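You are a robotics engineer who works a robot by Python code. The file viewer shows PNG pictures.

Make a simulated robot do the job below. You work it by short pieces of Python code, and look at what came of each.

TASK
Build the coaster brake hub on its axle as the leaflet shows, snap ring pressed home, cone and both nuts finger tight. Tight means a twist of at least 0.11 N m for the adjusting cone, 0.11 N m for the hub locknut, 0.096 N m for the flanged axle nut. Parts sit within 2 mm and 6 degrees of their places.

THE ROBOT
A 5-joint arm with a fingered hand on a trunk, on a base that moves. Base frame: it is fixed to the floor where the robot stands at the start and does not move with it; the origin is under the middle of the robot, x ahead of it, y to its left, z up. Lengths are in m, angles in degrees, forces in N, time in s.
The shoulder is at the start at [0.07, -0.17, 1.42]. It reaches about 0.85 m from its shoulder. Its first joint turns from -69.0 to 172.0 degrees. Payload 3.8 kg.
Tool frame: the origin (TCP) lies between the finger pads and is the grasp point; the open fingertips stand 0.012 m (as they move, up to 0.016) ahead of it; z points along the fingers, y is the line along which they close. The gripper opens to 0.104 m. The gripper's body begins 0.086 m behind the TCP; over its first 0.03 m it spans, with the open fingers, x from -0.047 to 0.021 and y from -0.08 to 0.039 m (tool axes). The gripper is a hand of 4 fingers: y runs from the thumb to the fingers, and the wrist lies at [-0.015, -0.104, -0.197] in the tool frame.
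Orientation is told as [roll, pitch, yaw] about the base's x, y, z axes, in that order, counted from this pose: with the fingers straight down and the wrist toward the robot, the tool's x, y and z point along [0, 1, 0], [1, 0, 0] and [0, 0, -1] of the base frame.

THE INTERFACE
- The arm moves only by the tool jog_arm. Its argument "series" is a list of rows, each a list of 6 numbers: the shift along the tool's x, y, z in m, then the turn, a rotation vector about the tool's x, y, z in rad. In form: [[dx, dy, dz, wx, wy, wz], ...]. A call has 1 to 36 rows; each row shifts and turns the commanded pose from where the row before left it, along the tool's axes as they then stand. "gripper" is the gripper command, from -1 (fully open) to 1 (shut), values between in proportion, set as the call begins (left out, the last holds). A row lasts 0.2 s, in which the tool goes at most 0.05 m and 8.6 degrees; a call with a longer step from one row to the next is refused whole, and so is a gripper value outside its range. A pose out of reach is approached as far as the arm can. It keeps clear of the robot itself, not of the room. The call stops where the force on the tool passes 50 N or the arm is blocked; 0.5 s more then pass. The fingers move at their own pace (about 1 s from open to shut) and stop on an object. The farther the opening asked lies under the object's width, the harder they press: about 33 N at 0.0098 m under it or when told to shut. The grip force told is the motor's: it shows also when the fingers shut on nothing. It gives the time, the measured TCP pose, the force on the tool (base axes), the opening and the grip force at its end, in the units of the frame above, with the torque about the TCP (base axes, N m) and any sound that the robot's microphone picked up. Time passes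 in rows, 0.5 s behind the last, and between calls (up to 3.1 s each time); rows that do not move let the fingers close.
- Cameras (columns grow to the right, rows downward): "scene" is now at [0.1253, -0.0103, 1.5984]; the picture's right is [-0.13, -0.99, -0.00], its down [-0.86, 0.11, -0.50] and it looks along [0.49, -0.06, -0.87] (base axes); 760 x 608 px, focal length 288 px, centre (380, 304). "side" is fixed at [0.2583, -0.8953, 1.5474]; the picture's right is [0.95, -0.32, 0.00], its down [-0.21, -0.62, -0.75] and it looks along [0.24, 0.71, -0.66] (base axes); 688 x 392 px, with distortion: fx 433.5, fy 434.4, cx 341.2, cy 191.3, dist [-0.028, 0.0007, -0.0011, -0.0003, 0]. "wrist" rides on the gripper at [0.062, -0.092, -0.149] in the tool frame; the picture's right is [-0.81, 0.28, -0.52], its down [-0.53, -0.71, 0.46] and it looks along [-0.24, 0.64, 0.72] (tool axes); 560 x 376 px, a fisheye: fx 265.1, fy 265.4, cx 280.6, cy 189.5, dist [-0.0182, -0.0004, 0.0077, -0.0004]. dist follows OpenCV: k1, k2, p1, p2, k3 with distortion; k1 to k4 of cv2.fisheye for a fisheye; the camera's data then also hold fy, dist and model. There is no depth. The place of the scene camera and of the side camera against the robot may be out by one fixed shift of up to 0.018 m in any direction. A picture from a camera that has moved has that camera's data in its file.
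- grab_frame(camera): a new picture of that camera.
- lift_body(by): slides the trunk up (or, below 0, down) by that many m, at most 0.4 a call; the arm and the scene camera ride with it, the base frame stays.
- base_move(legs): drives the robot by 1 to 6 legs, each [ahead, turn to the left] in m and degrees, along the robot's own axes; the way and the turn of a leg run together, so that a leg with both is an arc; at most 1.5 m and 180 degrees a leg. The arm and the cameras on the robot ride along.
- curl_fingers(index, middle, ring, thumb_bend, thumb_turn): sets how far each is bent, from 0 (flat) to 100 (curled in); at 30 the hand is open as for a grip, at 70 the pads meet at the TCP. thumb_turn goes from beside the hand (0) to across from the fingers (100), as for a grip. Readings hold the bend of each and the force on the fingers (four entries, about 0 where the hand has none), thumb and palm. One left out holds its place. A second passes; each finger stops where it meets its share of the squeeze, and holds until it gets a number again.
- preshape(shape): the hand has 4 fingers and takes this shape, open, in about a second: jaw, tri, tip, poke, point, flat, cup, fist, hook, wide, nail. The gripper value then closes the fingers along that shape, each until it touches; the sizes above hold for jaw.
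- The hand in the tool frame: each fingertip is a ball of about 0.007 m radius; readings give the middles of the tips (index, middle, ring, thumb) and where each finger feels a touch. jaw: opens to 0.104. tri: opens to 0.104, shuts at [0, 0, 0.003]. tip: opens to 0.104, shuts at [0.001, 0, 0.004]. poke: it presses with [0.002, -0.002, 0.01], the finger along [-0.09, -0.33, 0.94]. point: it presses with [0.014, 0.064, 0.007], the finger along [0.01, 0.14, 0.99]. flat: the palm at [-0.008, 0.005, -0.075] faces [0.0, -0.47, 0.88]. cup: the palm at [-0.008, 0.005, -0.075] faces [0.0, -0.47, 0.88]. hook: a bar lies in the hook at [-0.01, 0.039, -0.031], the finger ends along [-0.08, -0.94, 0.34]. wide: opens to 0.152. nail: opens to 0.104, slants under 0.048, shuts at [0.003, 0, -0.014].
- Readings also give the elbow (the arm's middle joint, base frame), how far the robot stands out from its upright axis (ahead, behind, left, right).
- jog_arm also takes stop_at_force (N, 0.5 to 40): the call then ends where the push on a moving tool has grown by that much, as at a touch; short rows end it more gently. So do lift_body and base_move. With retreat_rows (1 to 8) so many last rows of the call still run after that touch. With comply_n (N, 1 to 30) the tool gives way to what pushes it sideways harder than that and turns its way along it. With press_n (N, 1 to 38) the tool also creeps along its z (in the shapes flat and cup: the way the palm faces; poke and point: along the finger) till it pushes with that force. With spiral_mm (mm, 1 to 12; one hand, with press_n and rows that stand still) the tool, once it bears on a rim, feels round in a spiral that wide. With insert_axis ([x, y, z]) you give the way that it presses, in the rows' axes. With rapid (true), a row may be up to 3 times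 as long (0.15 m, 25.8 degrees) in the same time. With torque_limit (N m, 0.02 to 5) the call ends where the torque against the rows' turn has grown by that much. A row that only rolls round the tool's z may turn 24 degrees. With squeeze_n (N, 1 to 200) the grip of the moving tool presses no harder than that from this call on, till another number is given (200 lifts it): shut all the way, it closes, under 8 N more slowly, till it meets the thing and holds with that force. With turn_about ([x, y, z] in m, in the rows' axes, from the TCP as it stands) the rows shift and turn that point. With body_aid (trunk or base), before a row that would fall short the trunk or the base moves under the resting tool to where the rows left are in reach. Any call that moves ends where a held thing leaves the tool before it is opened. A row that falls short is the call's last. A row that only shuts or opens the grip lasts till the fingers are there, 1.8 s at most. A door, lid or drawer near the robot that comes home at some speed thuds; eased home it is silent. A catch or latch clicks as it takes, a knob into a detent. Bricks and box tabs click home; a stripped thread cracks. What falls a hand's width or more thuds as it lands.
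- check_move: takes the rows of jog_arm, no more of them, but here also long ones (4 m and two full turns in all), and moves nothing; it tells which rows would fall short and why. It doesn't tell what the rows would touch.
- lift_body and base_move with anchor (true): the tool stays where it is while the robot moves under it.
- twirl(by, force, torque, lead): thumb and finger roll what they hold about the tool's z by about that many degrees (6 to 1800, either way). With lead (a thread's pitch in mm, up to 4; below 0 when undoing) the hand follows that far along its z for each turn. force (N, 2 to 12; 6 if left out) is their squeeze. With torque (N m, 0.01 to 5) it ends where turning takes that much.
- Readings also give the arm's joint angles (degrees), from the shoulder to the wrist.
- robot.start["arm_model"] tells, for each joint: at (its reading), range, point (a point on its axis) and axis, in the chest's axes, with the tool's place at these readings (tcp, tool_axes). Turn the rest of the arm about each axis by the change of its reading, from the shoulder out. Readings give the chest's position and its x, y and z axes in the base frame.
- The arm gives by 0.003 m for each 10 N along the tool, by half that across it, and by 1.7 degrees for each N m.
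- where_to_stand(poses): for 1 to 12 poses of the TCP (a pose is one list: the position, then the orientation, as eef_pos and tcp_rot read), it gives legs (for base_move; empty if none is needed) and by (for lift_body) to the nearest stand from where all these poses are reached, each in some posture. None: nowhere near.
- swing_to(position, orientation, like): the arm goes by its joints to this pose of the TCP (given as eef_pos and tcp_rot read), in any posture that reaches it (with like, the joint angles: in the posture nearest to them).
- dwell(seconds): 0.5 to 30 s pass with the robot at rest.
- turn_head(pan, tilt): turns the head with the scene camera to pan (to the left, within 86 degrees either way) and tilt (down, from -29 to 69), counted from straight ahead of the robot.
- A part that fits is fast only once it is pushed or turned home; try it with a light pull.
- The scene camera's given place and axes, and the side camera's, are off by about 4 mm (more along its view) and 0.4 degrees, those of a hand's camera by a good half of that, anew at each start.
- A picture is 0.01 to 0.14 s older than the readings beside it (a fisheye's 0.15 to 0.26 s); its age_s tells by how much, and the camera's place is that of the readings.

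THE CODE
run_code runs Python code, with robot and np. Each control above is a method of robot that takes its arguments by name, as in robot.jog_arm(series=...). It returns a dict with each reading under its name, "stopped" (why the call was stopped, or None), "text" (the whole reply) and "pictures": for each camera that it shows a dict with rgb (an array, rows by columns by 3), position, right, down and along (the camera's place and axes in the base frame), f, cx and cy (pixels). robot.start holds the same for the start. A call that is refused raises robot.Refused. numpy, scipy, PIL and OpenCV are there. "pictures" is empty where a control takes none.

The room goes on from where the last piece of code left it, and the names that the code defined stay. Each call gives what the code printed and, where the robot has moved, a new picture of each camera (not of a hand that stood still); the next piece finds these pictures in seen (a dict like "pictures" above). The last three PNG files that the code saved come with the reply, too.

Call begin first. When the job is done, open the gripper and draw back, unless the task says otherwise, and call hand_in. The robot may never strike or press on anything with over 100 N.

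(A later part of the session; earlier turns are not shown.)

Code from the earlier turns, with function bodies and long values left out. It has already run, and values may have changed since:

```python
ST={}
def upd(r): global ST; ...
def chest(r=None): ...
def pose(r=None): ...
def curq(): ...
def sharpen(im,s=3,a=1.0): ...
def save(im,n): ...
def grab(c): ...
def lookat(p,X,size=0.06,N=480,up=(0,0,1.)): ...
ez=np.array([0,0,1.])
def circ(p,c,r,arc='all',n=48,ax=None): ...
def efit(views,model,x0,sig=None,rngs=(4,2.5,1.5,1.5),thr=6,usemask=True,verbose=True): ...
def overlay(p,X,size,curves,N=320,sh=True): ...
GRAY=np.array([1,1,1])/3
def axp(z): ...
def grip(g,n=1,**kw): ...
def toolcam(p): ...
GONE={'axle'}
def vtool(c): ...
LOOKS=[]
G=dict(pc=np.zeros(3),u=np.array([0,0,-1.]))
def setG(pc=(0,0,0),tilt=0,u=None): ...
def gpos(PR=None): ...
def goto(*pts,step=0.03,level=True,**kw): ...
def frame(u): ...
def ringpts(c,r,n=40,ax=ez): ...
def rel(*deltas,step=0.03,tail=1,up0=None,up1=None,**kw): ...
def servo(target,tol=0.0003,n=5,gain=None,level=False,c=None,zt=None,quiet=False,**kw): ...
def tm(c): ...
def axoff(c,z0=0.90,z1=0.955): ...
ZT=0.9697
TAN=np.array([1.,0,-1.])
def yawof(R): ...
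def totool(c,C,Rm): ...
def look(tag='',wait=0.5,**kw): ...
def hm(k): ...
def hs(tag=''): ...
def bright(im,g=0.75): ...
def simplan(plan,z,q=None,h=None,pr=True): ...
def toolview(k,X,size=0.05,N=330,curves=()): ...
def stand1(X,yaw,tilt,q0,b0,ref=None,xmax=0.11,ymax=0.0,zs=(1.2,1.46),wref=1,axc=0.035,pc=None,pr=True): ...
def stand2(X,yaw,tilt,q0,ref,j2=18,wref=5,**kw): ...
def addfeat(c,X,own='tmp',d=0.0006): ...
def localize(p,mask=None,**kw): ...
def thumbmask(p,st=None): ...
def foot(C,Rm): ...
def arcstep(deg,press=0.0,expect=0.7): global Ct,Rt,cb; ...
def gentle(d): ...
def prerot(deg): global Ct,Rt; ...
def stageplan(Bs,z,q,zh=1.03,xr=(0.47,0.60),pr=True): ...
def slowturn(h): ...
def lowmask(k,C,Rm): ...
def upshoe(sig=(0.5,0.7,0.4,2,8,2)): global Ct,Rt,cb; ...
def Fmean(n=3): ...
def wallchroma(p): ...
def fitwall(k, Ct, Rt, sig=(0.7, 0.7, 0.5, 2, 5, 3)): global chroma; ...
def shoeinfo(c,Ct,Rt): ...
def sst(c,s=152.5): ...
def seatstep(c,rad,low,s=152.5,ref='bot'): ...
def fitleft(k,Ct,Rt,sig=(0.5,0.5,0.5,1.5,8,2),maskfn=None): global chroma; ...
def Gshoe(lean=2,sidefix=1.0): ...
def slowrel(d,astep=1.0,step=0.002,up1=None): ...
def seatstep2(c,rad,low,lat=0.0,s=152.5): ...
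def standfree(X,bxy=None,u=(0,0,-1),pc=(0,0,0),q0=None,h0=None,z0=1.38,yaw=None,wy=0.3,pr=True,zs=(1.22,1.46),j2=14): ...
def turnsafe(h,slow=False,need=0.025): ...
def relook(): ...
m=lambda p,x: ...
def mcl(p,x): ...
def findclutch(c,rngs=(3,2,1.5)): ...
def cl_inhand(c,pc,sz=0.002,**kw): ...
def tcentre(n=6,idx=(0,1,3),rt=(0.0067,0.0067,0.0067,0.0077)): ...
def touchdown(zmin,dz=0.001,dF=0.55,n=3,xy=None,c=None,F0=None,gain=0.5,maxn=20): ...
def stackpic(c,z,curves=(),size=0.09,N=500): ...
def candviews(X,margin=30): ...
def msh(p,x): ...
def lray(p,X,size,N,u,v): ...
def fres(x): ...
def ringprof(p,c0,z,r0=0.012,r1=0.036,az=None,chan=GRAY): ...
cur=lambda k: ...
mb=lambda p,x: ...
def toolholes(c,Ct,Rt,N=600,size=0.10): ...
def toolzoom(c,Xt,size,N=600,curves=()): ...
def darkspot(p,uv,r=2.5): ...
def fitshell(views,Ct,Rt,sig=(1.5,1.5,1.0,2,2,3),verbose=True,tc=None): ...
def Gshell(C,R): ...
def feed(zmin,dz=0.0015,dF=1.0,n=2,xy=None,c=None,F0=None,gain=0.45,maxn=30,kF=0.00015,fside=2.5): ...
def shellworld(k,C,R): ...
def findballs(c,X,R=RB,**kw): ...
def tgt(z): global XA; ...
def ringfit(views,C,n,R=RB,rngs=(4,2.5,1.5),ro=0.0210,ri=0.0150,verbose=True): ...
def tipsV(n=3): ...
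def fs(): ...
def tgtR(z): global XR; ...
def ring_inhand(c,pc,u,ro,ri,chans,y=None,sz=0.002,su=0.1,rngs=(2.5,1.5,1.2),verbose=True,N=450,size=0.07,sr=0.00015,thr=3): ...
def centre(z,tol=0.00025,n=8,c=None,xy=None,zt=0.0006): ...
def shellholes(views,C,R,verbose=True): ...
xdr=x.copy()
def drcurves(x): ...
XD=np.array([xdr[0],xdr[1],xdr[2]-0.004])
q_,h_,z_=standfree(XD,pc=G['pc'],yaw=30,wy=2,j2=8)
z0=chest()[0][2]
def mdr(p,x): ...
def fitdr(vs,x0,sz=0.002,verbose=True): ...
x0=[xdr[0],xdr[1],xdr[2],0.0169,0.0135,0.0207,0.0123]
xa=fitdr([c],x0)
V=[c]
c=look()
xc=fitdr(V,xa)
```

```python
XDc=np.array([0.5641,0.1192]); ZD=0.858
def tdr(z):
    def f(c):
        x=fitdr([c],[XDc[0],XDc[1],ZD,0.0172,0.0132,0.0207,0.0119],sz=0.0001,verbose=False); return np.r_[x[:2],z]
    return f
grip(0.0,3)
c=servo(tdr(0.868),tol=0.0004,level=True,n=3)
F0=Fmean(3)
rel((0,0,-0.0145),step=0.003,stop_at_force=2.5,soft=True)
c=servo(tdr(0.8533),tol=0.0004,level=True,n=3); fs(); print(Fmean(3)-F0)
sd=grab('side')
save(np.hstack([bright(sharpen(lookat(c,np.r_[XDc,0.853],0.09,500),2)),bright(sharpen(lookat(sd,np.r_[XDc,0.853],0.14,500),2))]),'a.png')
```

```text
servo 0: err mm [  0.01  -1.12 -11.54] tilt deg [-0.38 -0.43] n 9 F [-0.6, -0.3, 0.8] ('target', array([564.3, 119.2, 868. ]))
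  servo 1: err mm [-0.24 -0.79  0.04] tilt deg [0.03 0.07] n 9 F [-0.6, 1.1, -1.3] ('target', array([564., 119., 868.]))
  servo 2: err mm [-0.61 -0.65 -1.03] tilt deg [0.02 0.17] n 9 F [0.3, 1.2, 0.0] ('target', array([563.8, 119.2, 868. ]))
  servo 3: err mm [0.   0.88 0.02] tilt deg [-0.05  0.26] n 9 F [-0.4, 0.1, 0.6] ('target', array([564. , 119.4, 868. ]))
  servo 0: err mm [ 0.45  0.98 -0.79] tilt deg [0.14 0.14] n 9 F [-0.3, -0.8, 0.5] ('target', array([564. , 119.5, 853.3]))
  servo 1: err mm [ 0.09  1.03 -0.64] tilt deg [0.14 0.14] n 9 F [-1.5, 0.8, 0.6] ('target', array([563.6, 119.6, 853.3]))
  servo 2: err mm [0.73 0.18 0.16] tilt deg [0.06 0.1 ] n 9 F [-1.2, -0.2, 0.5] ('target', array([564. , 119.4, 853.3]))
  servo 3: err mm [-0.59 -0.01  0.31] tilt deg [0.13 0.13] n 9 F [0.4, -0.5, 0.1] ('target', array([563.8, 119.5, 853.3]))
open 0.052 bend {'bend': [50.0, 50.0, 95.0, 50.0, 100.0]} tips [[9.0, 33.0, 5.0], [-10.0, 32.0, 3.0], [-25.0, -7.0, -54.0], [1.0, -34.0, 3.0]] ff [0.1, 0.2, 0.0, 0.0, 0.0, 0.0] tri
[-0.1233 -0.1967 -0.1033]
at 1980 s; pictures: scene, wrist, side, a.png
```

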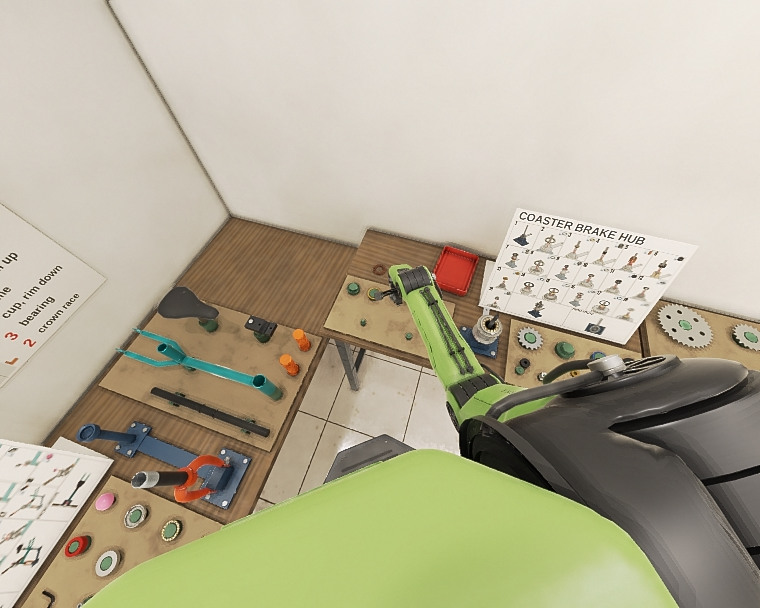

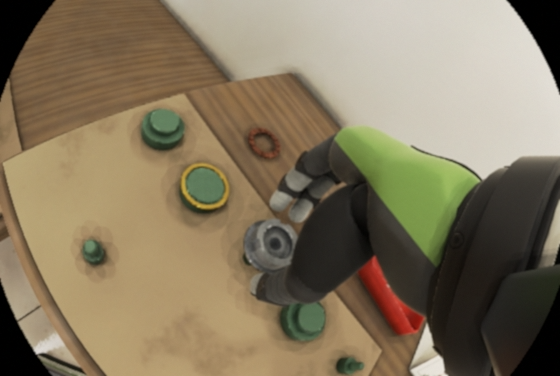

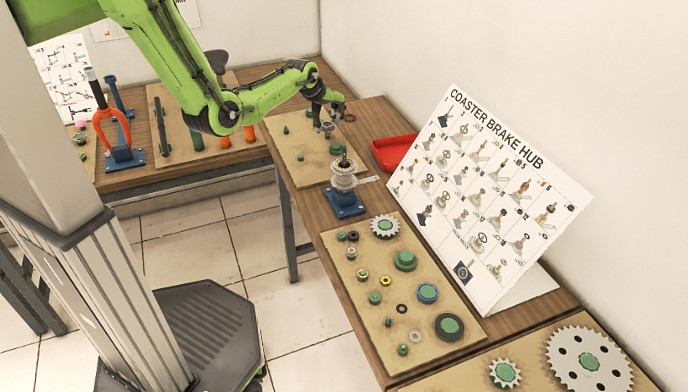

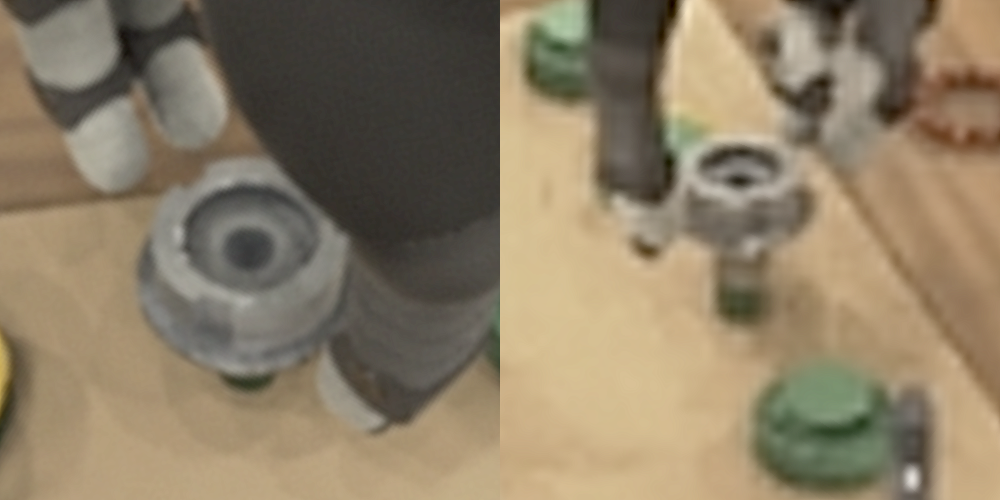

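```python
F0=Fmean(3)
grip(0.22,3,squeeze_n=12); hs(); print(Fmean(2)-F0)
grip(0.8,6,squeeze_n=14); hs(); print(Fmean(3)-F0); tc_=tcentre(); fs(); print(ST['touch'])
c=look(verbose=False); x=fitdr([c],[XDc[0],XDc[1],ZD,0.0172,0.0132,0.0207,0.0119],sz=0.0001); Ct,_=totool(c,np.r_[x[:2],ZD],np.eye(3)); print('top centre in tool',Ct*1000)
sd=grab('side')
save(np.hstack([bright(sharpen(lookat(c,np.r_[XDc,0.853],0.09,500),2)),bright(sharpen(lookat(sd,np.r_[XDc,0.853],0.14,500),2))]),'a.png')
```

```text
open 0.0387 ff 0.0 0.0 touch [None, None] q [ 10.   8.  78. -52.  14.]
[0.1133 0.025  0.3   ]
 open 0.026 ff 5.6 10.0 touch [[6.3, 15.9, 4.2], [0.6, -16.7, 3.3]] q [ 10.   8.  78. -52.  14.]
[ 0.0133 -0.0933  0.3033]
  touch centre (visual frame), r [-6.93 -0.64  7.18 18.69] tips [-4.4  -1.49  5.11 22.59] ff [6.5, 6.5, 0.0, 0.0, 13.8, 0.0]
open 0.0277 bend {'bend': [60.0, 59.0, 100.0, 59.0, 100.0]} tips [[9.0, 20.0, 4.0], [-9.0, 22.0, 4.0], [-25.0, -5.0, -66.0], [-1.0, -22.0, 4.0]] ff [6.5, 6.5, 0.0, 0.0, 13.8, 0.0] tri
[[0.0067, 0.0158, 0.004], [-0.0053, 0.0198, 0.0103], None, [0.0001, -0.0166, 0.0029]]
  fit [564.61 119.27 857.99  17.2   12.84  20.61  11.59] sd [0.28 0.12 0.1  0.2  0.46 0.15 0.2 ] n 21/60 med 0.08px
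top centre in tool [-2.6402 -1.9711 -0.7009]
at 1991 s; pictures: scene, wrist, side, a.png
```

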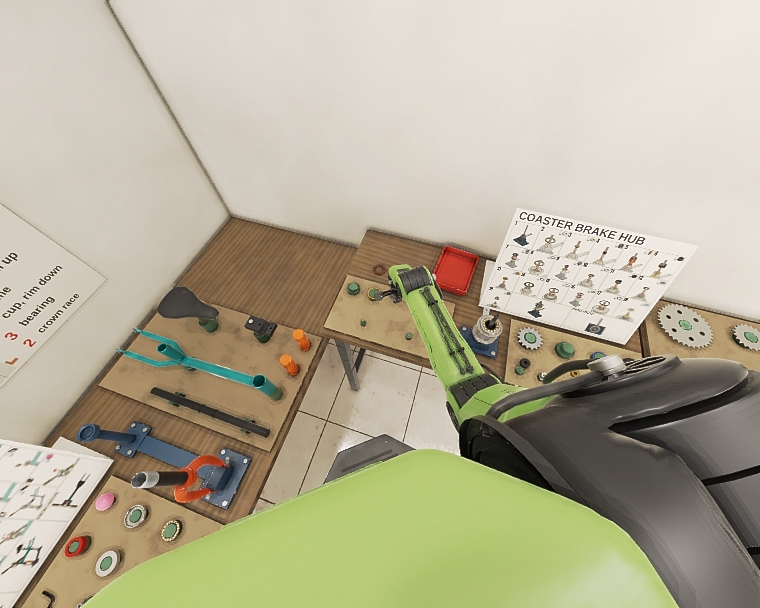

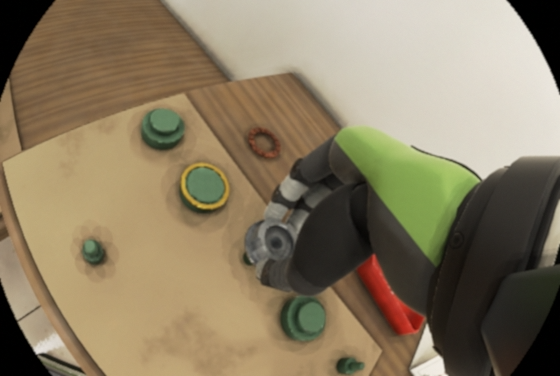

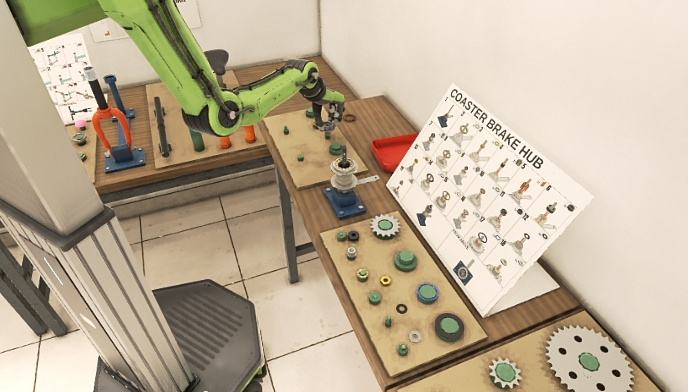

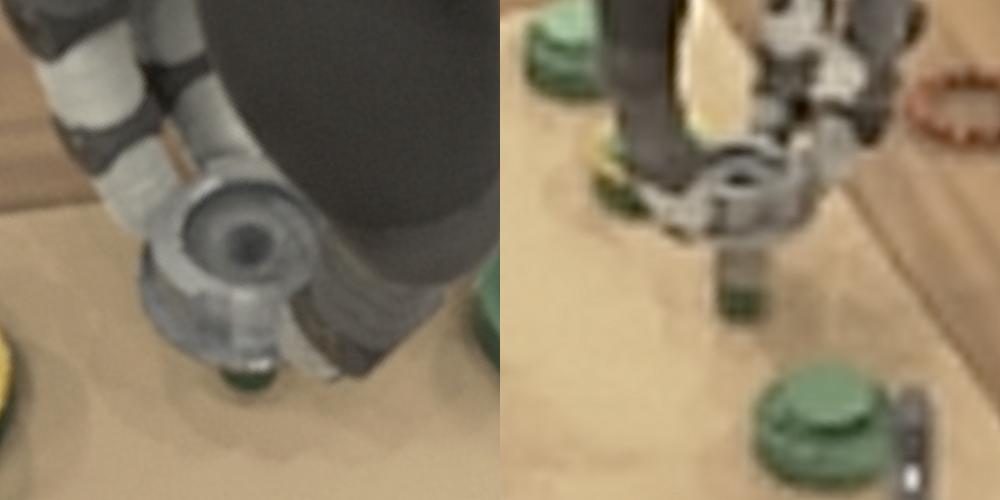

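```python
c_pick=c; Pv,Rv=vtool(c); u0=Rv.T@ez; print(u0)
setG(Ct,u=u0); yaw_pick=yawof(Rv); print(yaw_pick)
for d in (0.002,0.004,0.008,0.012,0.015):
    r=rel((0,0,d),step=0.002,stop_at_force=5,soft=True); print(np.round(gpos()[0]*1000,1),np.round(Fmean(2)-F0,2),ST['finger forces'],ST['opening'])
    if r['stopped']: break
c=look(verbose=False); print(ST['touch'])
sd=grab('side'); p=gpos(vtool(c))[0]
save(np.hstack([bright(sharpen(lookat(c,p-[0,0,0.012],0.09,500),2)),bright(sharpen(lookat(sd,p-[0,0,0.025],0.14,500),2))]),'a.png')
```

```text
[-0.0008 -0.0033 -0.9999]
28.874546282738642
[565.5 118.2 859.3] [ 0.45 -0.01 -1.17] [6.6, 6.6, 0.0, 0.1, 13.6, 0.1] 0.0277
[565.5 117.9 862.4] [ 0.12 -0.3  -1.28] [6.6, 6.5, 0.0, 0.0, 13.7, 0.1] 0.0277
[565.1 117.9 871.8] [ 0.05  0.23 -1.09] [8.0, 5.8, 0.1, 0.0, 12.9, 0.0] 0.0267
[565.  118.4 883.9] [-0.06 -0.16 -1.06] [8.0, 5.5, 0.1, 0.0, 12.9, 0.0] 0.0262
[565.3 118.8 900. ] [ 0.21  0.24 -1.2 ] [8.1, 5.4, 0.0, 0.0, 12.9, 0.0] 0.0262
[[0.0055, 0.0158, 0.0045], [-0.0072, 0.0162, 0.0043], None, [0.0009, -0.0171, 0.0032]]
at 2002 s; pictures: scene, wrist, side, a.png
```

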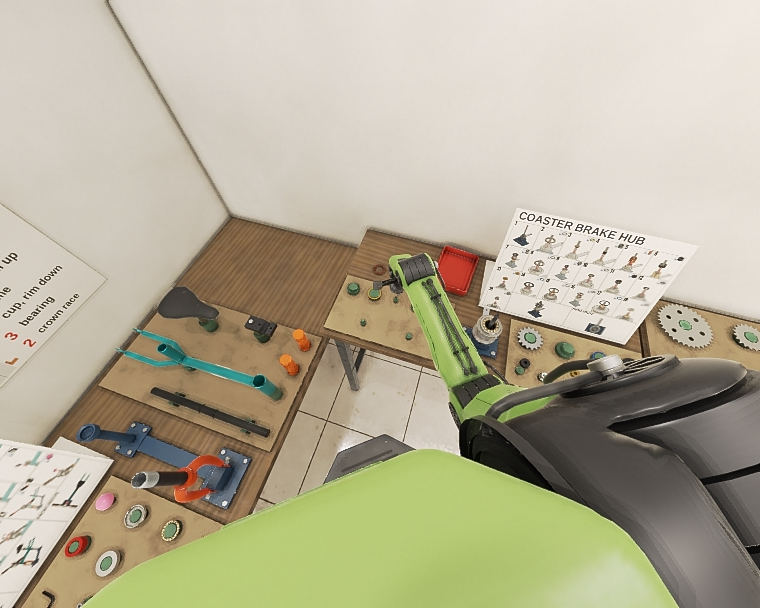

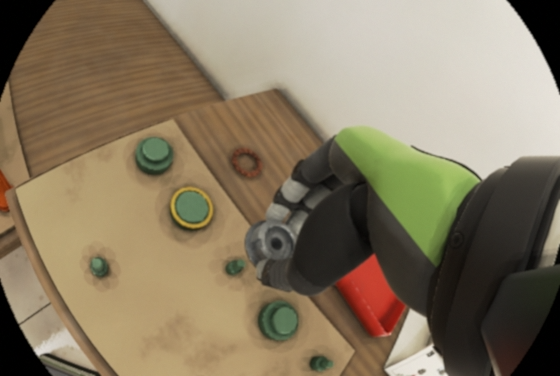

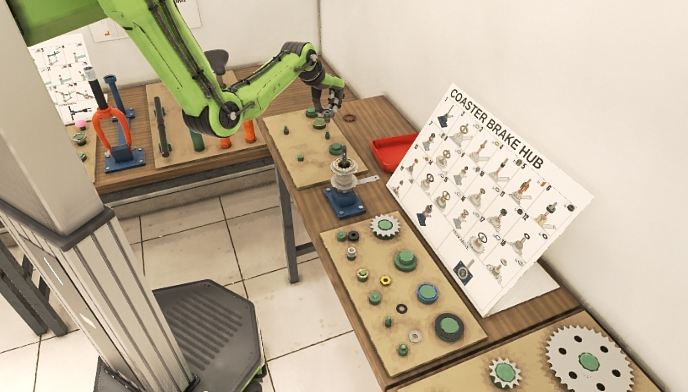

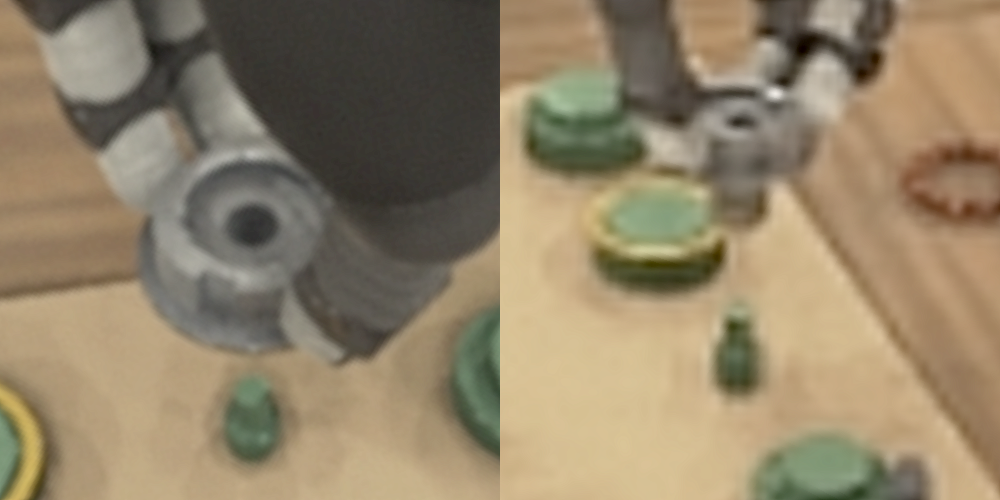

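```python
GONE.add('driver')
rel((0,0,0.03),step=0.01); c=look(verbose=False); tc_=tcentre(); print(ST['touch'])
Xv=np.array([-0.0026,-0.002,0.004])
save(np.hstack([toolview(c_pick,Xv,0.06,600),toolview(c,Xv,0.06,600)]),'a.png')
```

```text
touch centre (visual frame), r [-2.27 -1.56  5.   17.31] tips [-3.03 -1.84  5.23 22.61] ff [7.1, 4.7, 0.1, 0.0, 12.9, 0.0]
[[0.0082, 0.0158, 0.0037], [-0.0065, 0.0153, 0.0038], None, [-0.0006, -0.016, 0.0029]]
at 2007 s; pictures: scene, wrist, side, a.png
```

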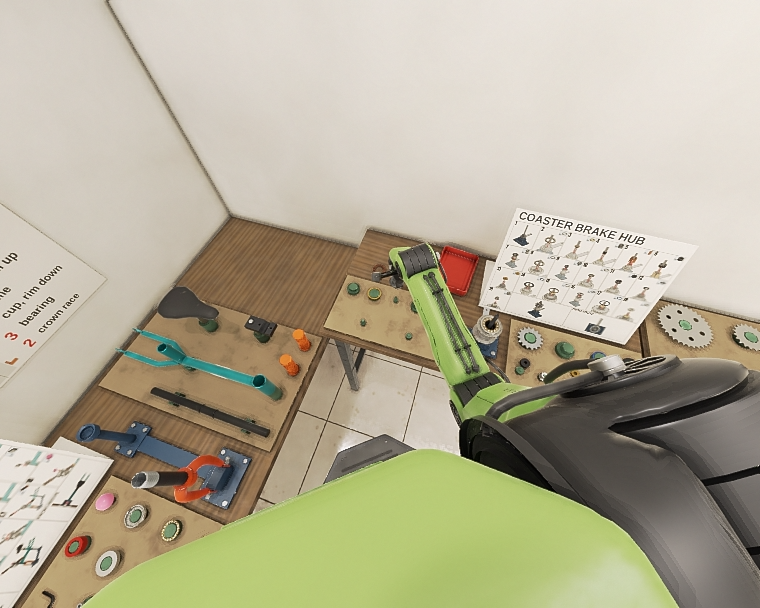

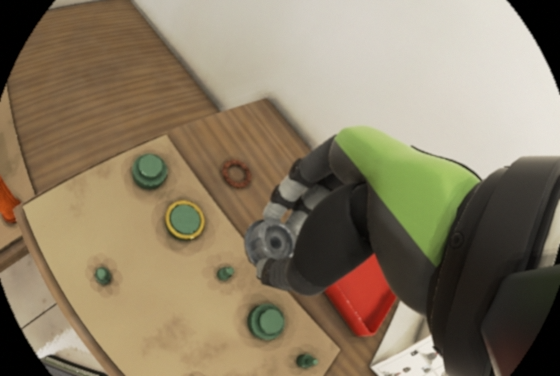

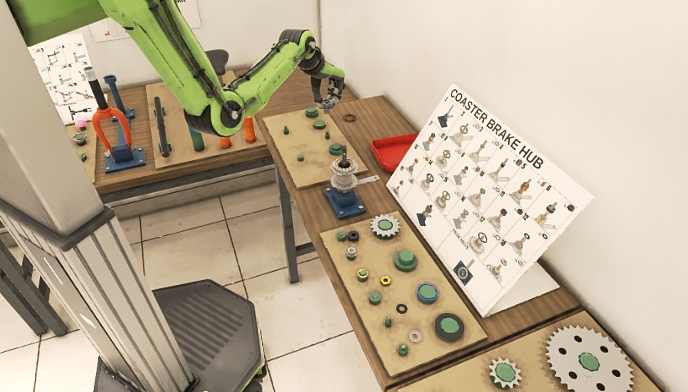

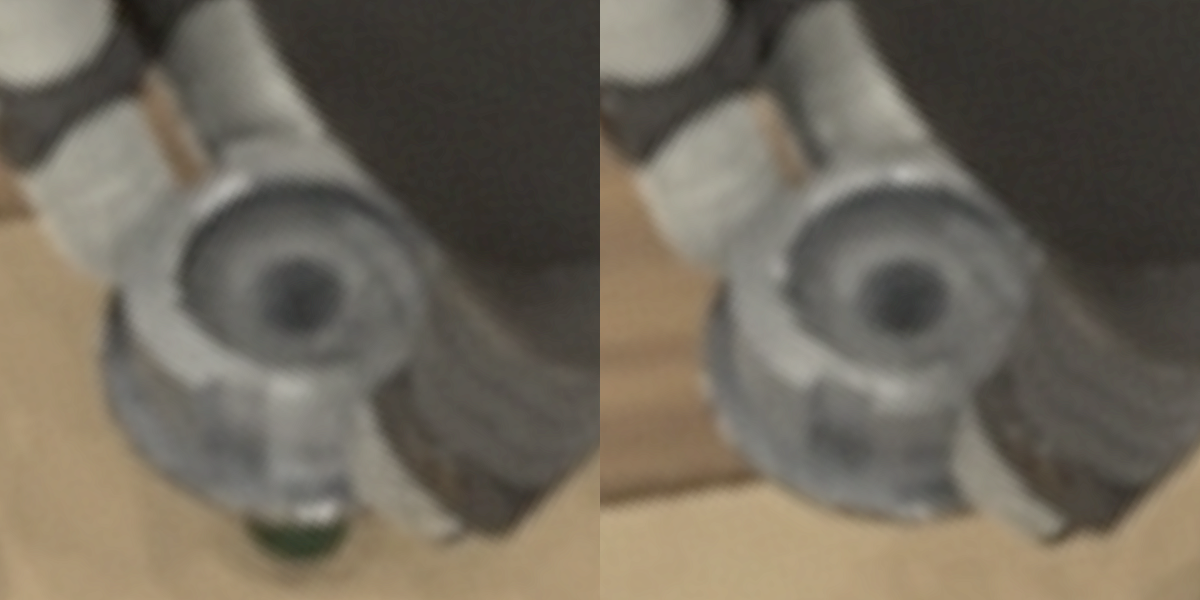

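```python
def drv_model(pc,u,hb,dims):
    rc,rb,rf,hf,rh=dims
    return lambda p:[(circ(p,pc,rc,(70,250),64,u),GRAY),(circ(p,pc-hb*u,rb,'all',32,u),GRAY),(circ(p,pc-hf*u,rf,(-75,25),64,u),TAN)]
def fit_in(cs,pc,u,hb,dims,free=False,verbose=True):
    e1,e2=frame(u); vs=[]
    for c in cs: t=toolcam(c); t['mask']=np.full((376,560),255,np.uint8); vs.append(t)
    def PU(x):
        uu=u+x[3]*100*e1+x[4]*100*e2; return pc+x[0]*e1+x[1]*e2+x[2]*u,uu/np.linalg.norm(uu)
    m=lambda p,x:drv_model(*PU(x),hb+x[5],np.array(dims)+np.r_[x[6:10],0])(p)
    e=1e-6
    sig=[.0003,.0003,e,e,e,.003,.0005,.0005,.0005,.0005] if free else [.002,.002,.0003,.0005,.0005,e,.0001,.0001,e,e]
    x=efit(vs,m,np.zeros(10),sig=sig,rngs=(2,1.5,1.2),thr=2,verbose=verbose)
    return (*PU(x),hb+x[5],np.array(dims)+np.r_[x[6:10],0],[cv[0] for cv,ch in m(vs[0],x)])
p0,uu0,hb,dims,cv0=fit_in([c_pick],Ct,u0,0.005,[0.0119,0.0053,0.0207,0.013,0.0172],free=True); print(p0*1000,uu0,hb,dims)
cs=[look(wait=0.5,verbose=False) for i in range(3)]
p1,u1,_,_,cv1=fit_in(cs,p0,uu0,hb,dims); print(p1*1000,u1,'stem end',(p1-0.0365*u1)*1000,(p0-0.0365*uu0)*1000,'grip level',(p1-0.0057*u1)*1000)
save(np.hstack([toolview(c_pick,Xv,0.06,600,cv0),toolview(cs[0],Xv,0.06,600,cv1)]),'a.png')
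```

```text
fit [-0.02  0.15  0.   -0.   -0.   -0.84 -0.44 -0.79 -0.06 -0.09] sd [0.12 0.16 0.   0.   0.   0.28 0.16 0.05 0.16 0.38] n 67/81 med 0.13px
[-2.6162 -1.8199 -0.7015] [-0.0008 -0.0033 -1.    ] 0.0041573384882929824 [0.0115 0.0045 0.0206 0.0129 0.0172]
  fit [-0.42  0.23 -0.32  0.27  0.4   0.   -0.07  0.06 -0.   -0.  ] sd [0.11 0.13 0.23 0.11 0.12 0.   0.05 0.03 0.   0.  ] n 218/243 med 0.12px
[-2.1957 -1.59   -0.3821] [-0.028   0.0367 -0.9989] stem end [-1.1735 -2.9307 36.079 ] [-2.5859 -1.6989 35.7983] grip level [-2.0361 -1.7994  5.3118]
at 2008 s; pictures: scene, wrist, side, a.png
```

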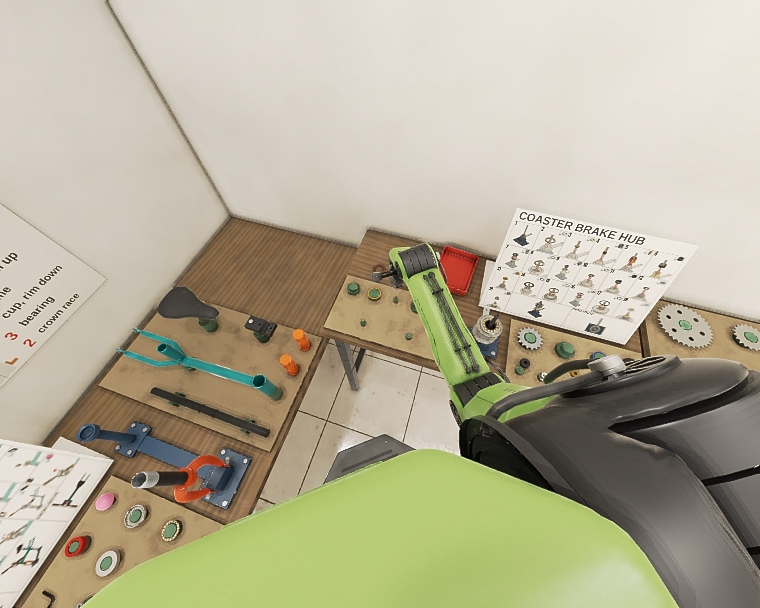

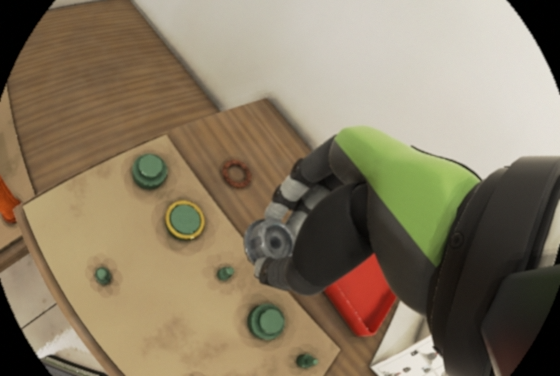

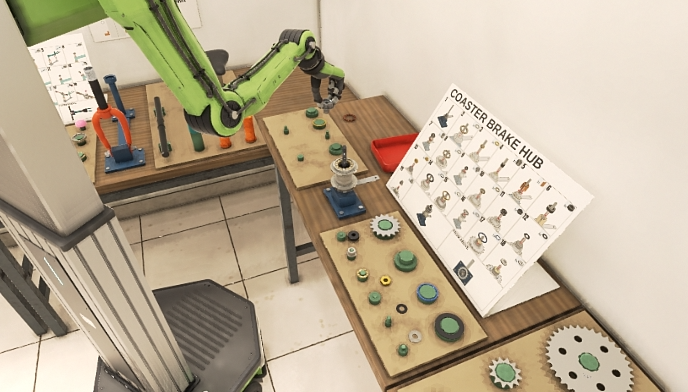

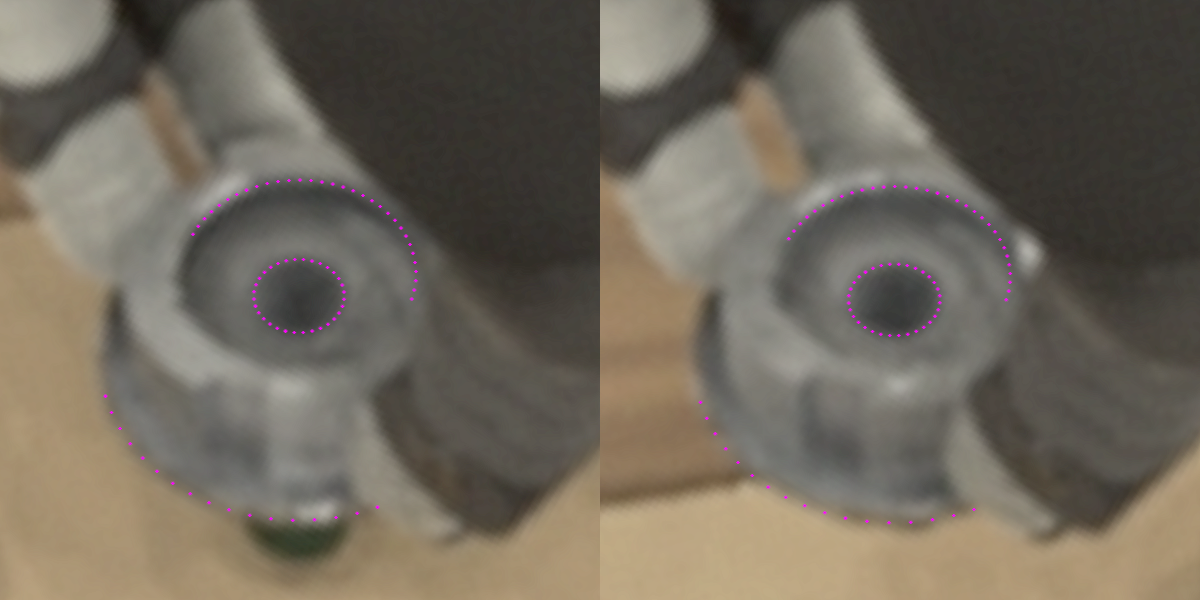

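```python
def drvpose(cs,pr=True):
    p1,u1,_,_,cv1=fit_in(cs,p0,uu0,hb,dims,verbose=False)
    if pr: print('top',np.round(p1*1000,2),'u',np.round(u1,3),'stem end',np.round((p1-0.0365*u1)*1000,2),cs[-1]['st']['finger forces'],cs[-1]['st']['opening'])
    return p1,u1
for k in [c]+cs: drvpose([k])
for i in range(5):
    k=look(wait=1.0,verbose=False); drvpose([k])
```

```text
top [-3.   -2.14 -0.57] u [-0.025  0.007 -1.   ] stem end [-2.09 -2.39 35.92] [8.0, 5.5, 0.1, 0.0, 12.8, 0.0] 0.0262
top [-2.19 -1.6  -0.48] u [-0.018  0.042 -0.999] stem end [-1.53 -3.15 35.98] [7.1, 4.8, 0.0, 0.1, 12.9, 0.1] 0.0252
top [-2.22 -1.61 -0.51] u [-0.028  0.048 -0.998] stem end [-1.21 -3.36 35.93] [7.0, 4.8, 0.1, 0.0, 12.9, 0.1] 0.0252
top [-2.06 -1.87 -0.57] u [-0.051  0.022 -0.998] stem end [-0.22 -2.69 35.88] [8.4, 4.9, 0.1, 0.0, 13.0, 0.1] 0.0259
top [-2.34 -1.68 -0.5 ] u [-0.058  0.032 -0.998] stem end [-0.21 -2.84 35.92] [8.3, 5.5, 0.0, 0.0, 13.3, 0.1] 0.0259
top [-2.47 -1.7  -0.63] u [-0.056  0.029 -0.998] stem end [-0.43 -2.78 35.8 ] [7.7, 6.7, 0.0, 0.0, 13.1, 0.0] 0.0265
top [-2.39 -2.1  -0.63] u [-0.04   0.034 -0.999] stem end [-0.93 -3.32 35.82] [7.7, 6.8, 0.1, 0.0, 13.1, 0.0] 0.027
top [-2.55 -1.97 -0.55] u [-0.05   0.044 -0.998] stem end [-0.74 -3.57 35.87] [7.7, 6.8, 0.1, 0.0, 13.2, 0.0] 0.027
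top [-2.54 -2.09 -0.46] u [-0.05   0.016 -0.999] stem end [-0.71 -2.66 35.99] [7.5, 5.8, 0.1, 0.0, 12.9, 0.0] 0.0264
at 2013 s; pictures: scene, wrist, side
```

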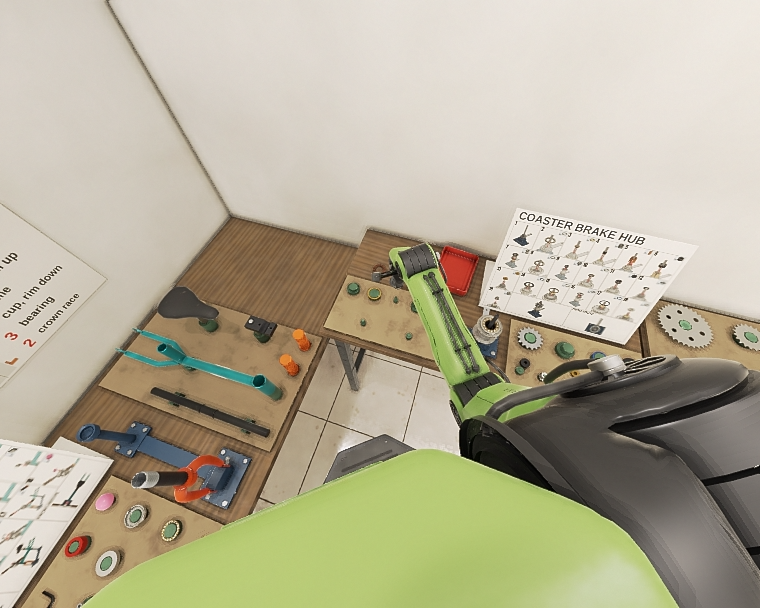

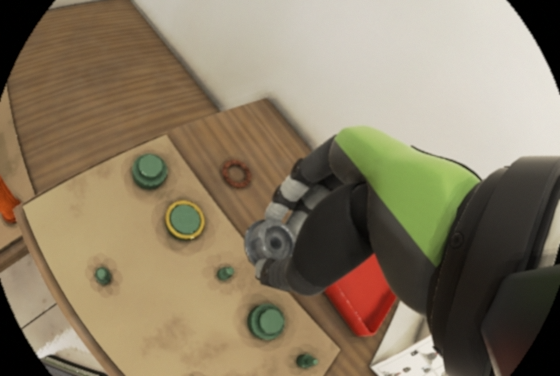

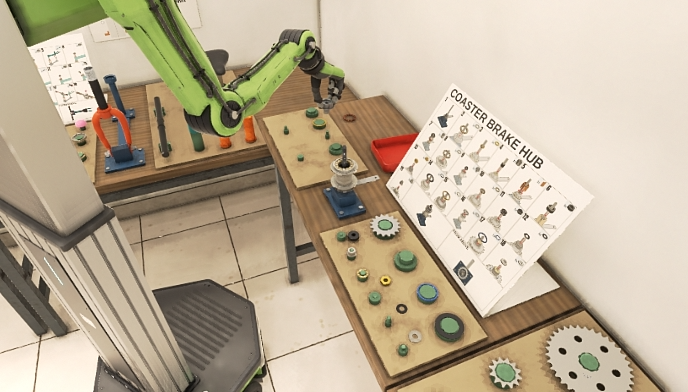

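```python
p1,u1=drvpose(LOOKS[-3:]); LS=0.0365
setG(p1-LS*u1,u=u1); print(gpos())
q_,h_,z_=standfree(axp(0.93),pc=G['pc'],u=G['u'],yaw=3,wy=1,j2=10)
print(simplan([(None,(0.56,0.11,1.01)),(17,axp(1.01)),(None,axp(0.97)),(None,axp(0.895))],chest()[0][2]))
goto((0.56,0.11,1.01),step=0.015)
turnsafe(17,slow=True); c=relook(); drvpose([c]); print(gpos(),curq())
```

```text
top [-2.52 -1.83 -0.35] u [-0.038  0.047 -0.998] stem end [-1.12 -3.54 36.08] [7.5, 5.8, 0.1, 0.0, 12.9, 0.0] 0.0264
(array([0.5628, 0.1198, 0.8931]), array([ 0.0631, -0.0089,  0.998 ]))
[ 0.523 -0.148  0.93 ] cost 1.3 q [ -0.  14. 119. -81.  19.] h 17.5 z 1.38 yaw 3.1 cond 3.3 {'axle': 0.01}
None [0.564 0.12  0.894] -> (0.56, 0.11, 1.01) [ 12.  12. 113. -87.  15.] yaw 27 cond,e [3.481 0.   ] clear 0.097
17 [ 0.578 -0.132  1.01 ] -> [ 0.5226 -0.1475  1.01  ] [  4.  14. 124. -90.  18.] yaw 2 cond,e [3.29 0.  ] clear 0.079
None [ 0.523 -0.148  1.01 ] -> [ 0.5226 -0.1475  0.97  ] [  0.  13. 119. -81.  17.] yaw 3 cond,e [3.29 0.  ] clear 0.044
None [ 0.523 -0.148  0.97 ] -> [ 0.5226 -0.1475  0.895 ] [ -4.  12. 107. -65.  15.] yaw 6 cond,e [3.236 0.   ] clear -0.003
[np.float64(3.481449230124748), np.float64(9.967906813763295e-09), np.float64(-0.002889116777399338)]
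turn clear 0.081
 loc n=34+0 med=0.65 w=[0.  0.2 0.7 0.6 0.4 0.7] sdTCP=[0.37 0.36 0.35]
top [-2.44 -2.03 -0.61] u [ 0.005  0.032 -0.999] stem end [-2.62 -3.19 35.87] [7.3, 6.4, 0.1, 0.0, 13.1, 0.1] 0.0265
(array([ 0.5789, -0.1297,  1.0095]), array([0.0031, 0.0036, 1.    ])) [ 12.6  11.7 112.6 -87.2  14.4]
at 2020 s; pictures: scene, wrist, side
```

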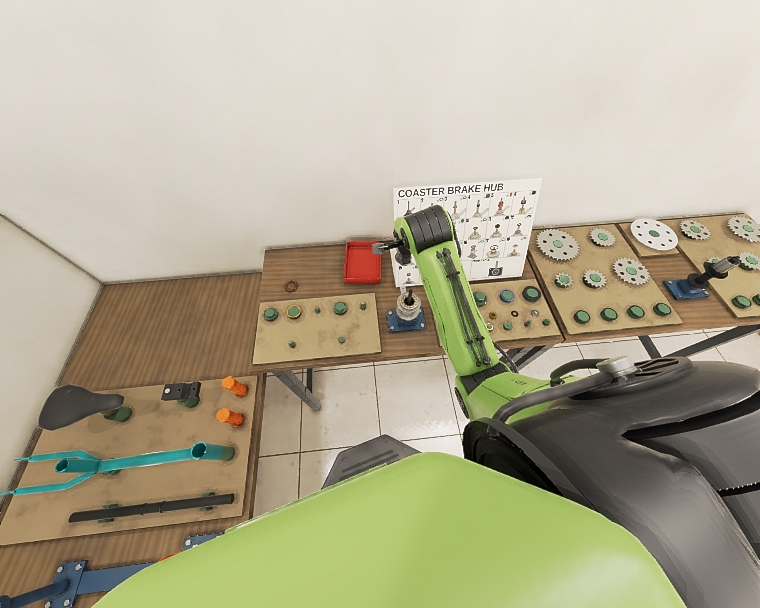

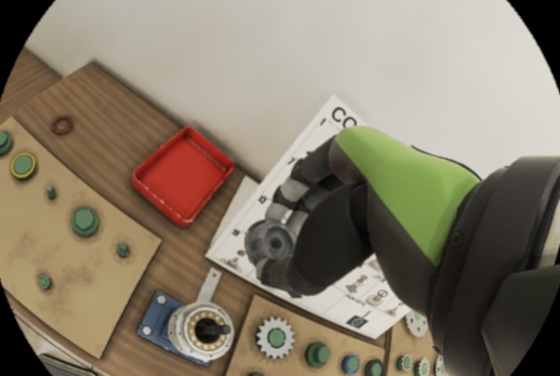

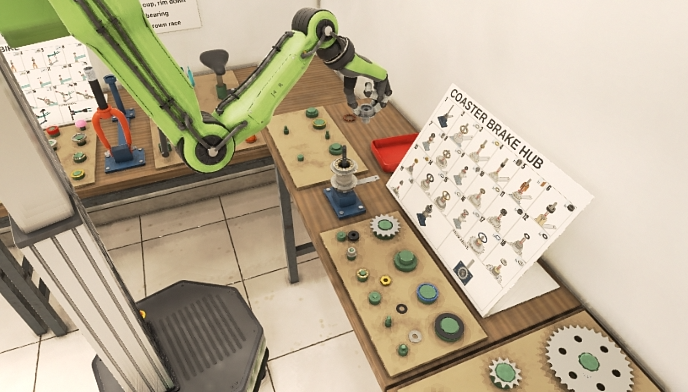

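```python
goto(axp(1.0),step=0.015); c=servo(axp(ZT+0.006),tol=0.0004,level=True,n=3)
cs=[look(verbose=False) for i in range(3)]
for k in cs: drvpose([k])
p1,u1,_,_,cv1=fit_in(cs,p0,uu0,hb,dims); print(tcentre())
SD=[grab('side') for i in range(4)]; sd=dict(SD[0]); sd['rgb']=np.mean([k['rgb'] for k in SD],0)
save(np.hstack([toolview(cs[0],Xv,0.09,600,cv1),bright(sharpen(lookat(sd,axp(ZT+0.012),0.09,600),2))]),'a.png')
```

```text
servo 0: err mm [  1.4   -1.63 -23.61] tilt deg [ 0.02 -0.27] n 38 F [0.4, -0.9, -2.2] 
  servo 1: err mm [ 0.34  0.05 -1.28] tilt deg [ 0.01 -0.27] n 38 F [0.4, 0.5, -0.8] 
  servo 2: err mm [-0.04  0.39 -0.8 ] tilt deg [ 0.02 -0.26] n 38 F [-1.0, 0.5, -1.3] 
  servo 3: err mm [-0.27 -0.39 -0.18] tilt deg [ 0.06 -0.35] n 39 F [-0.2, 0.3, -1.4] 
top [-2.9  -2.35 -0.55] u [-0.041 -0.018 -0.999] stem end [-1.39 -1.69 35.91] [7.5, 6.1, 0.0, 0.0, 12.8, 0.0] 0.0252
top [-2.91 -2.23 -0.58] u [-0.039  0.003 -0.999] stem end [-1.48 -2.35 35.89] [7.5, 6.1, 0.1, 0.0, 12.7, 0.0] 0.0252
top [-2.81 -2.32 -0.59] u [-0.029 -0.002 -1.   ] stem end [-1.76 -2.26 35.9 ] [7.5, 6.1, 0.0, 0.0, 12.9, 0.0] 0.0252
  fit [ 0.34 -0.44 -0.27  0.4  -0.1  -0.   -0.04 -0.05 -0.   -0.  ] sd [0.1  0.15 0.23 0.11 0.15 0.   0.05 0.03 0.   0.  ] n 215/243 med 0.11px
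  touch centre (visual frame), r [-3.54 -1.59  4.86 17.15] tips [-2.85 -1.26  5.13 22.39] ff [7.5, 6.0, 0.0, 0.0, 12.9, 0.1]
[-0.0035 -0.0016  0.0049]
at 2030 s; pictures: scene, wrist, side, a.png
```

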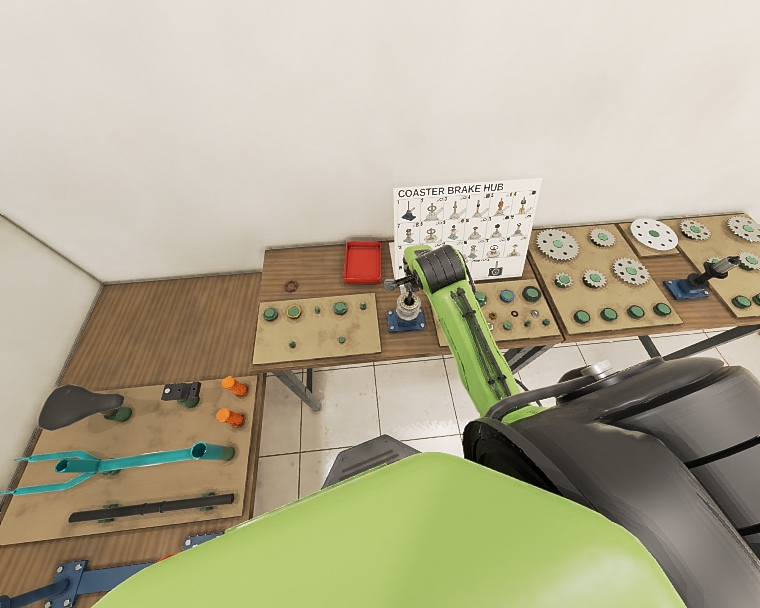

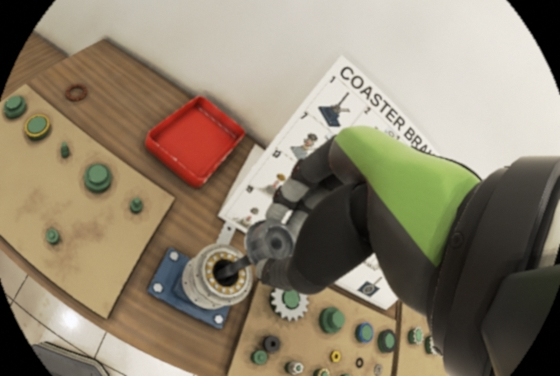

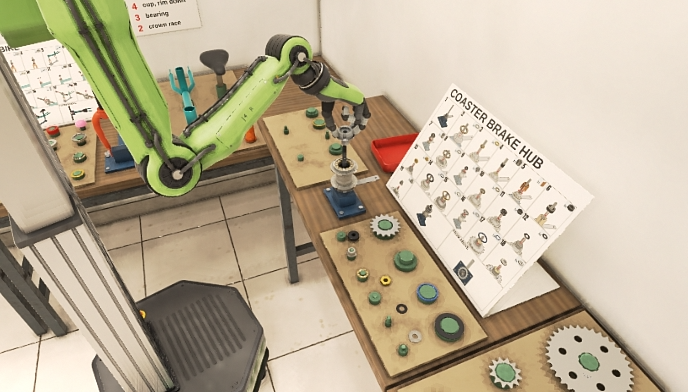

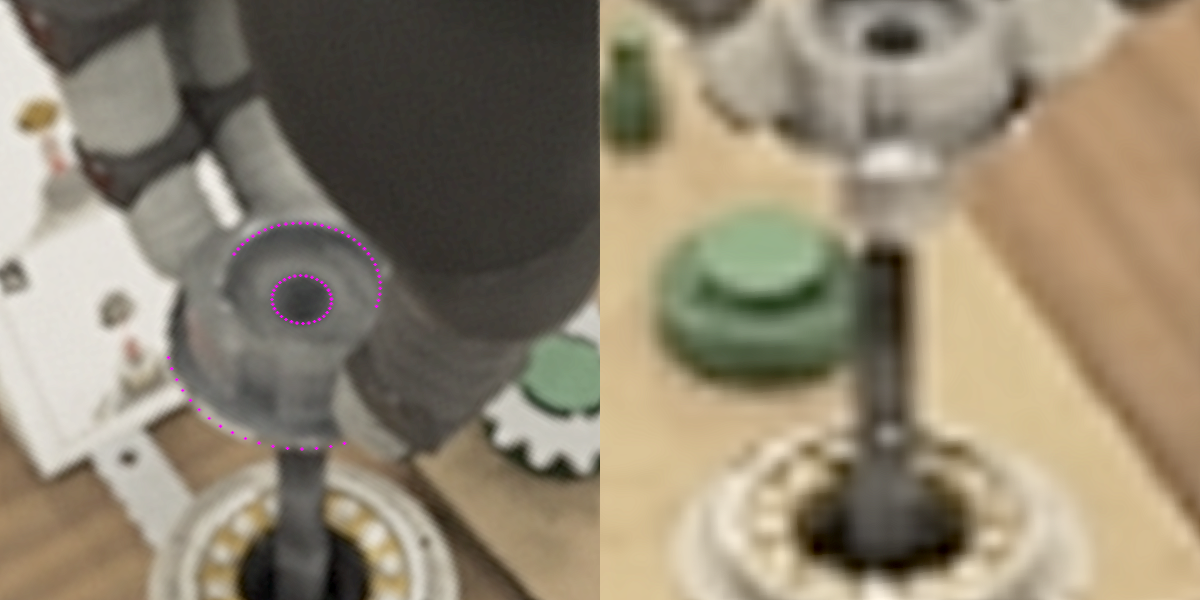

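```python
def updD(cs,w=1.0):
    p1,u1=drvpose(cs); setG(G['pc']*(1-w)+w*(p1-LS*u1),u=G['u']*(1-w)+w*u1)
def sideavg(n=4):
    SD=[grab('side') for i in range(n)]; sd=dict(SD[0]); sd['rgb']=np.mean([k['rgb'] for k in SD],0); return sd
updD([look(verbose=False) for i in range(3)])
c=servo(axp(ZT+0.003),tol=0.0003,level=True,n=3); updD([c]+[look(verbose=False) for i in range(2)],0.7)
c=centre(ZT+0.003,n=5); print(axoff(c,0.925,0.955))
sd=sideavg()
save(np.hstack([toolview(c,Xv+[0,0,0.02],0.09,600),bright(sharpen(lookat(sd,axp(ZT+0.012),0.09,600),2))]),'a.png')
```

```text
top [-3.01 -2.23 -0.39] u [-0.044 -0.02  -0.999] stem end [-1.4  -1.51 36.07] [7.9, 7.2, 0.1, 0.0, 13.3, 0.1] 0.0254
  servo 0: err mm [-2.3  -0.22 -3.32] tilt deg [-3.74 -0.87] n 39 F [0.0, 0.3, -1.5] 
  servo 1: err mm [-0.72  0.05 -0.18] tilt deg [-0.25  0.07] n 45 F [0.1, 0.3, -1.7] 
  servo 2: err mm [-0.7   0.19 -0.44] tilt deg [-0.2   0.09] n 45 F [-0.3, -0.4, -2.5] 
  servo 3: err mm [-0.8  -0.54  0.25] tilt deg [-0.2   0.05] n 46 F [-0.6, 0.1, -2.3] 
top [-3.23 -1.81 -0.4 ] u [-0.059 -0.036 -0.998] stem end [-1.07 -0.49 36.01] [8.5, 6.6, 0.1, 0.0, 13.9, 0.0] 0.0272
  centred in 3 err [-0.22 -0.1  -0.21] tilt [-0.87 -0.59] F [-0.1, 0.5, -2.3] ff 8.5 14.0
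[-0.24  4.46]
at 2041 s; pictures: scene, wrist, side, a.png
```

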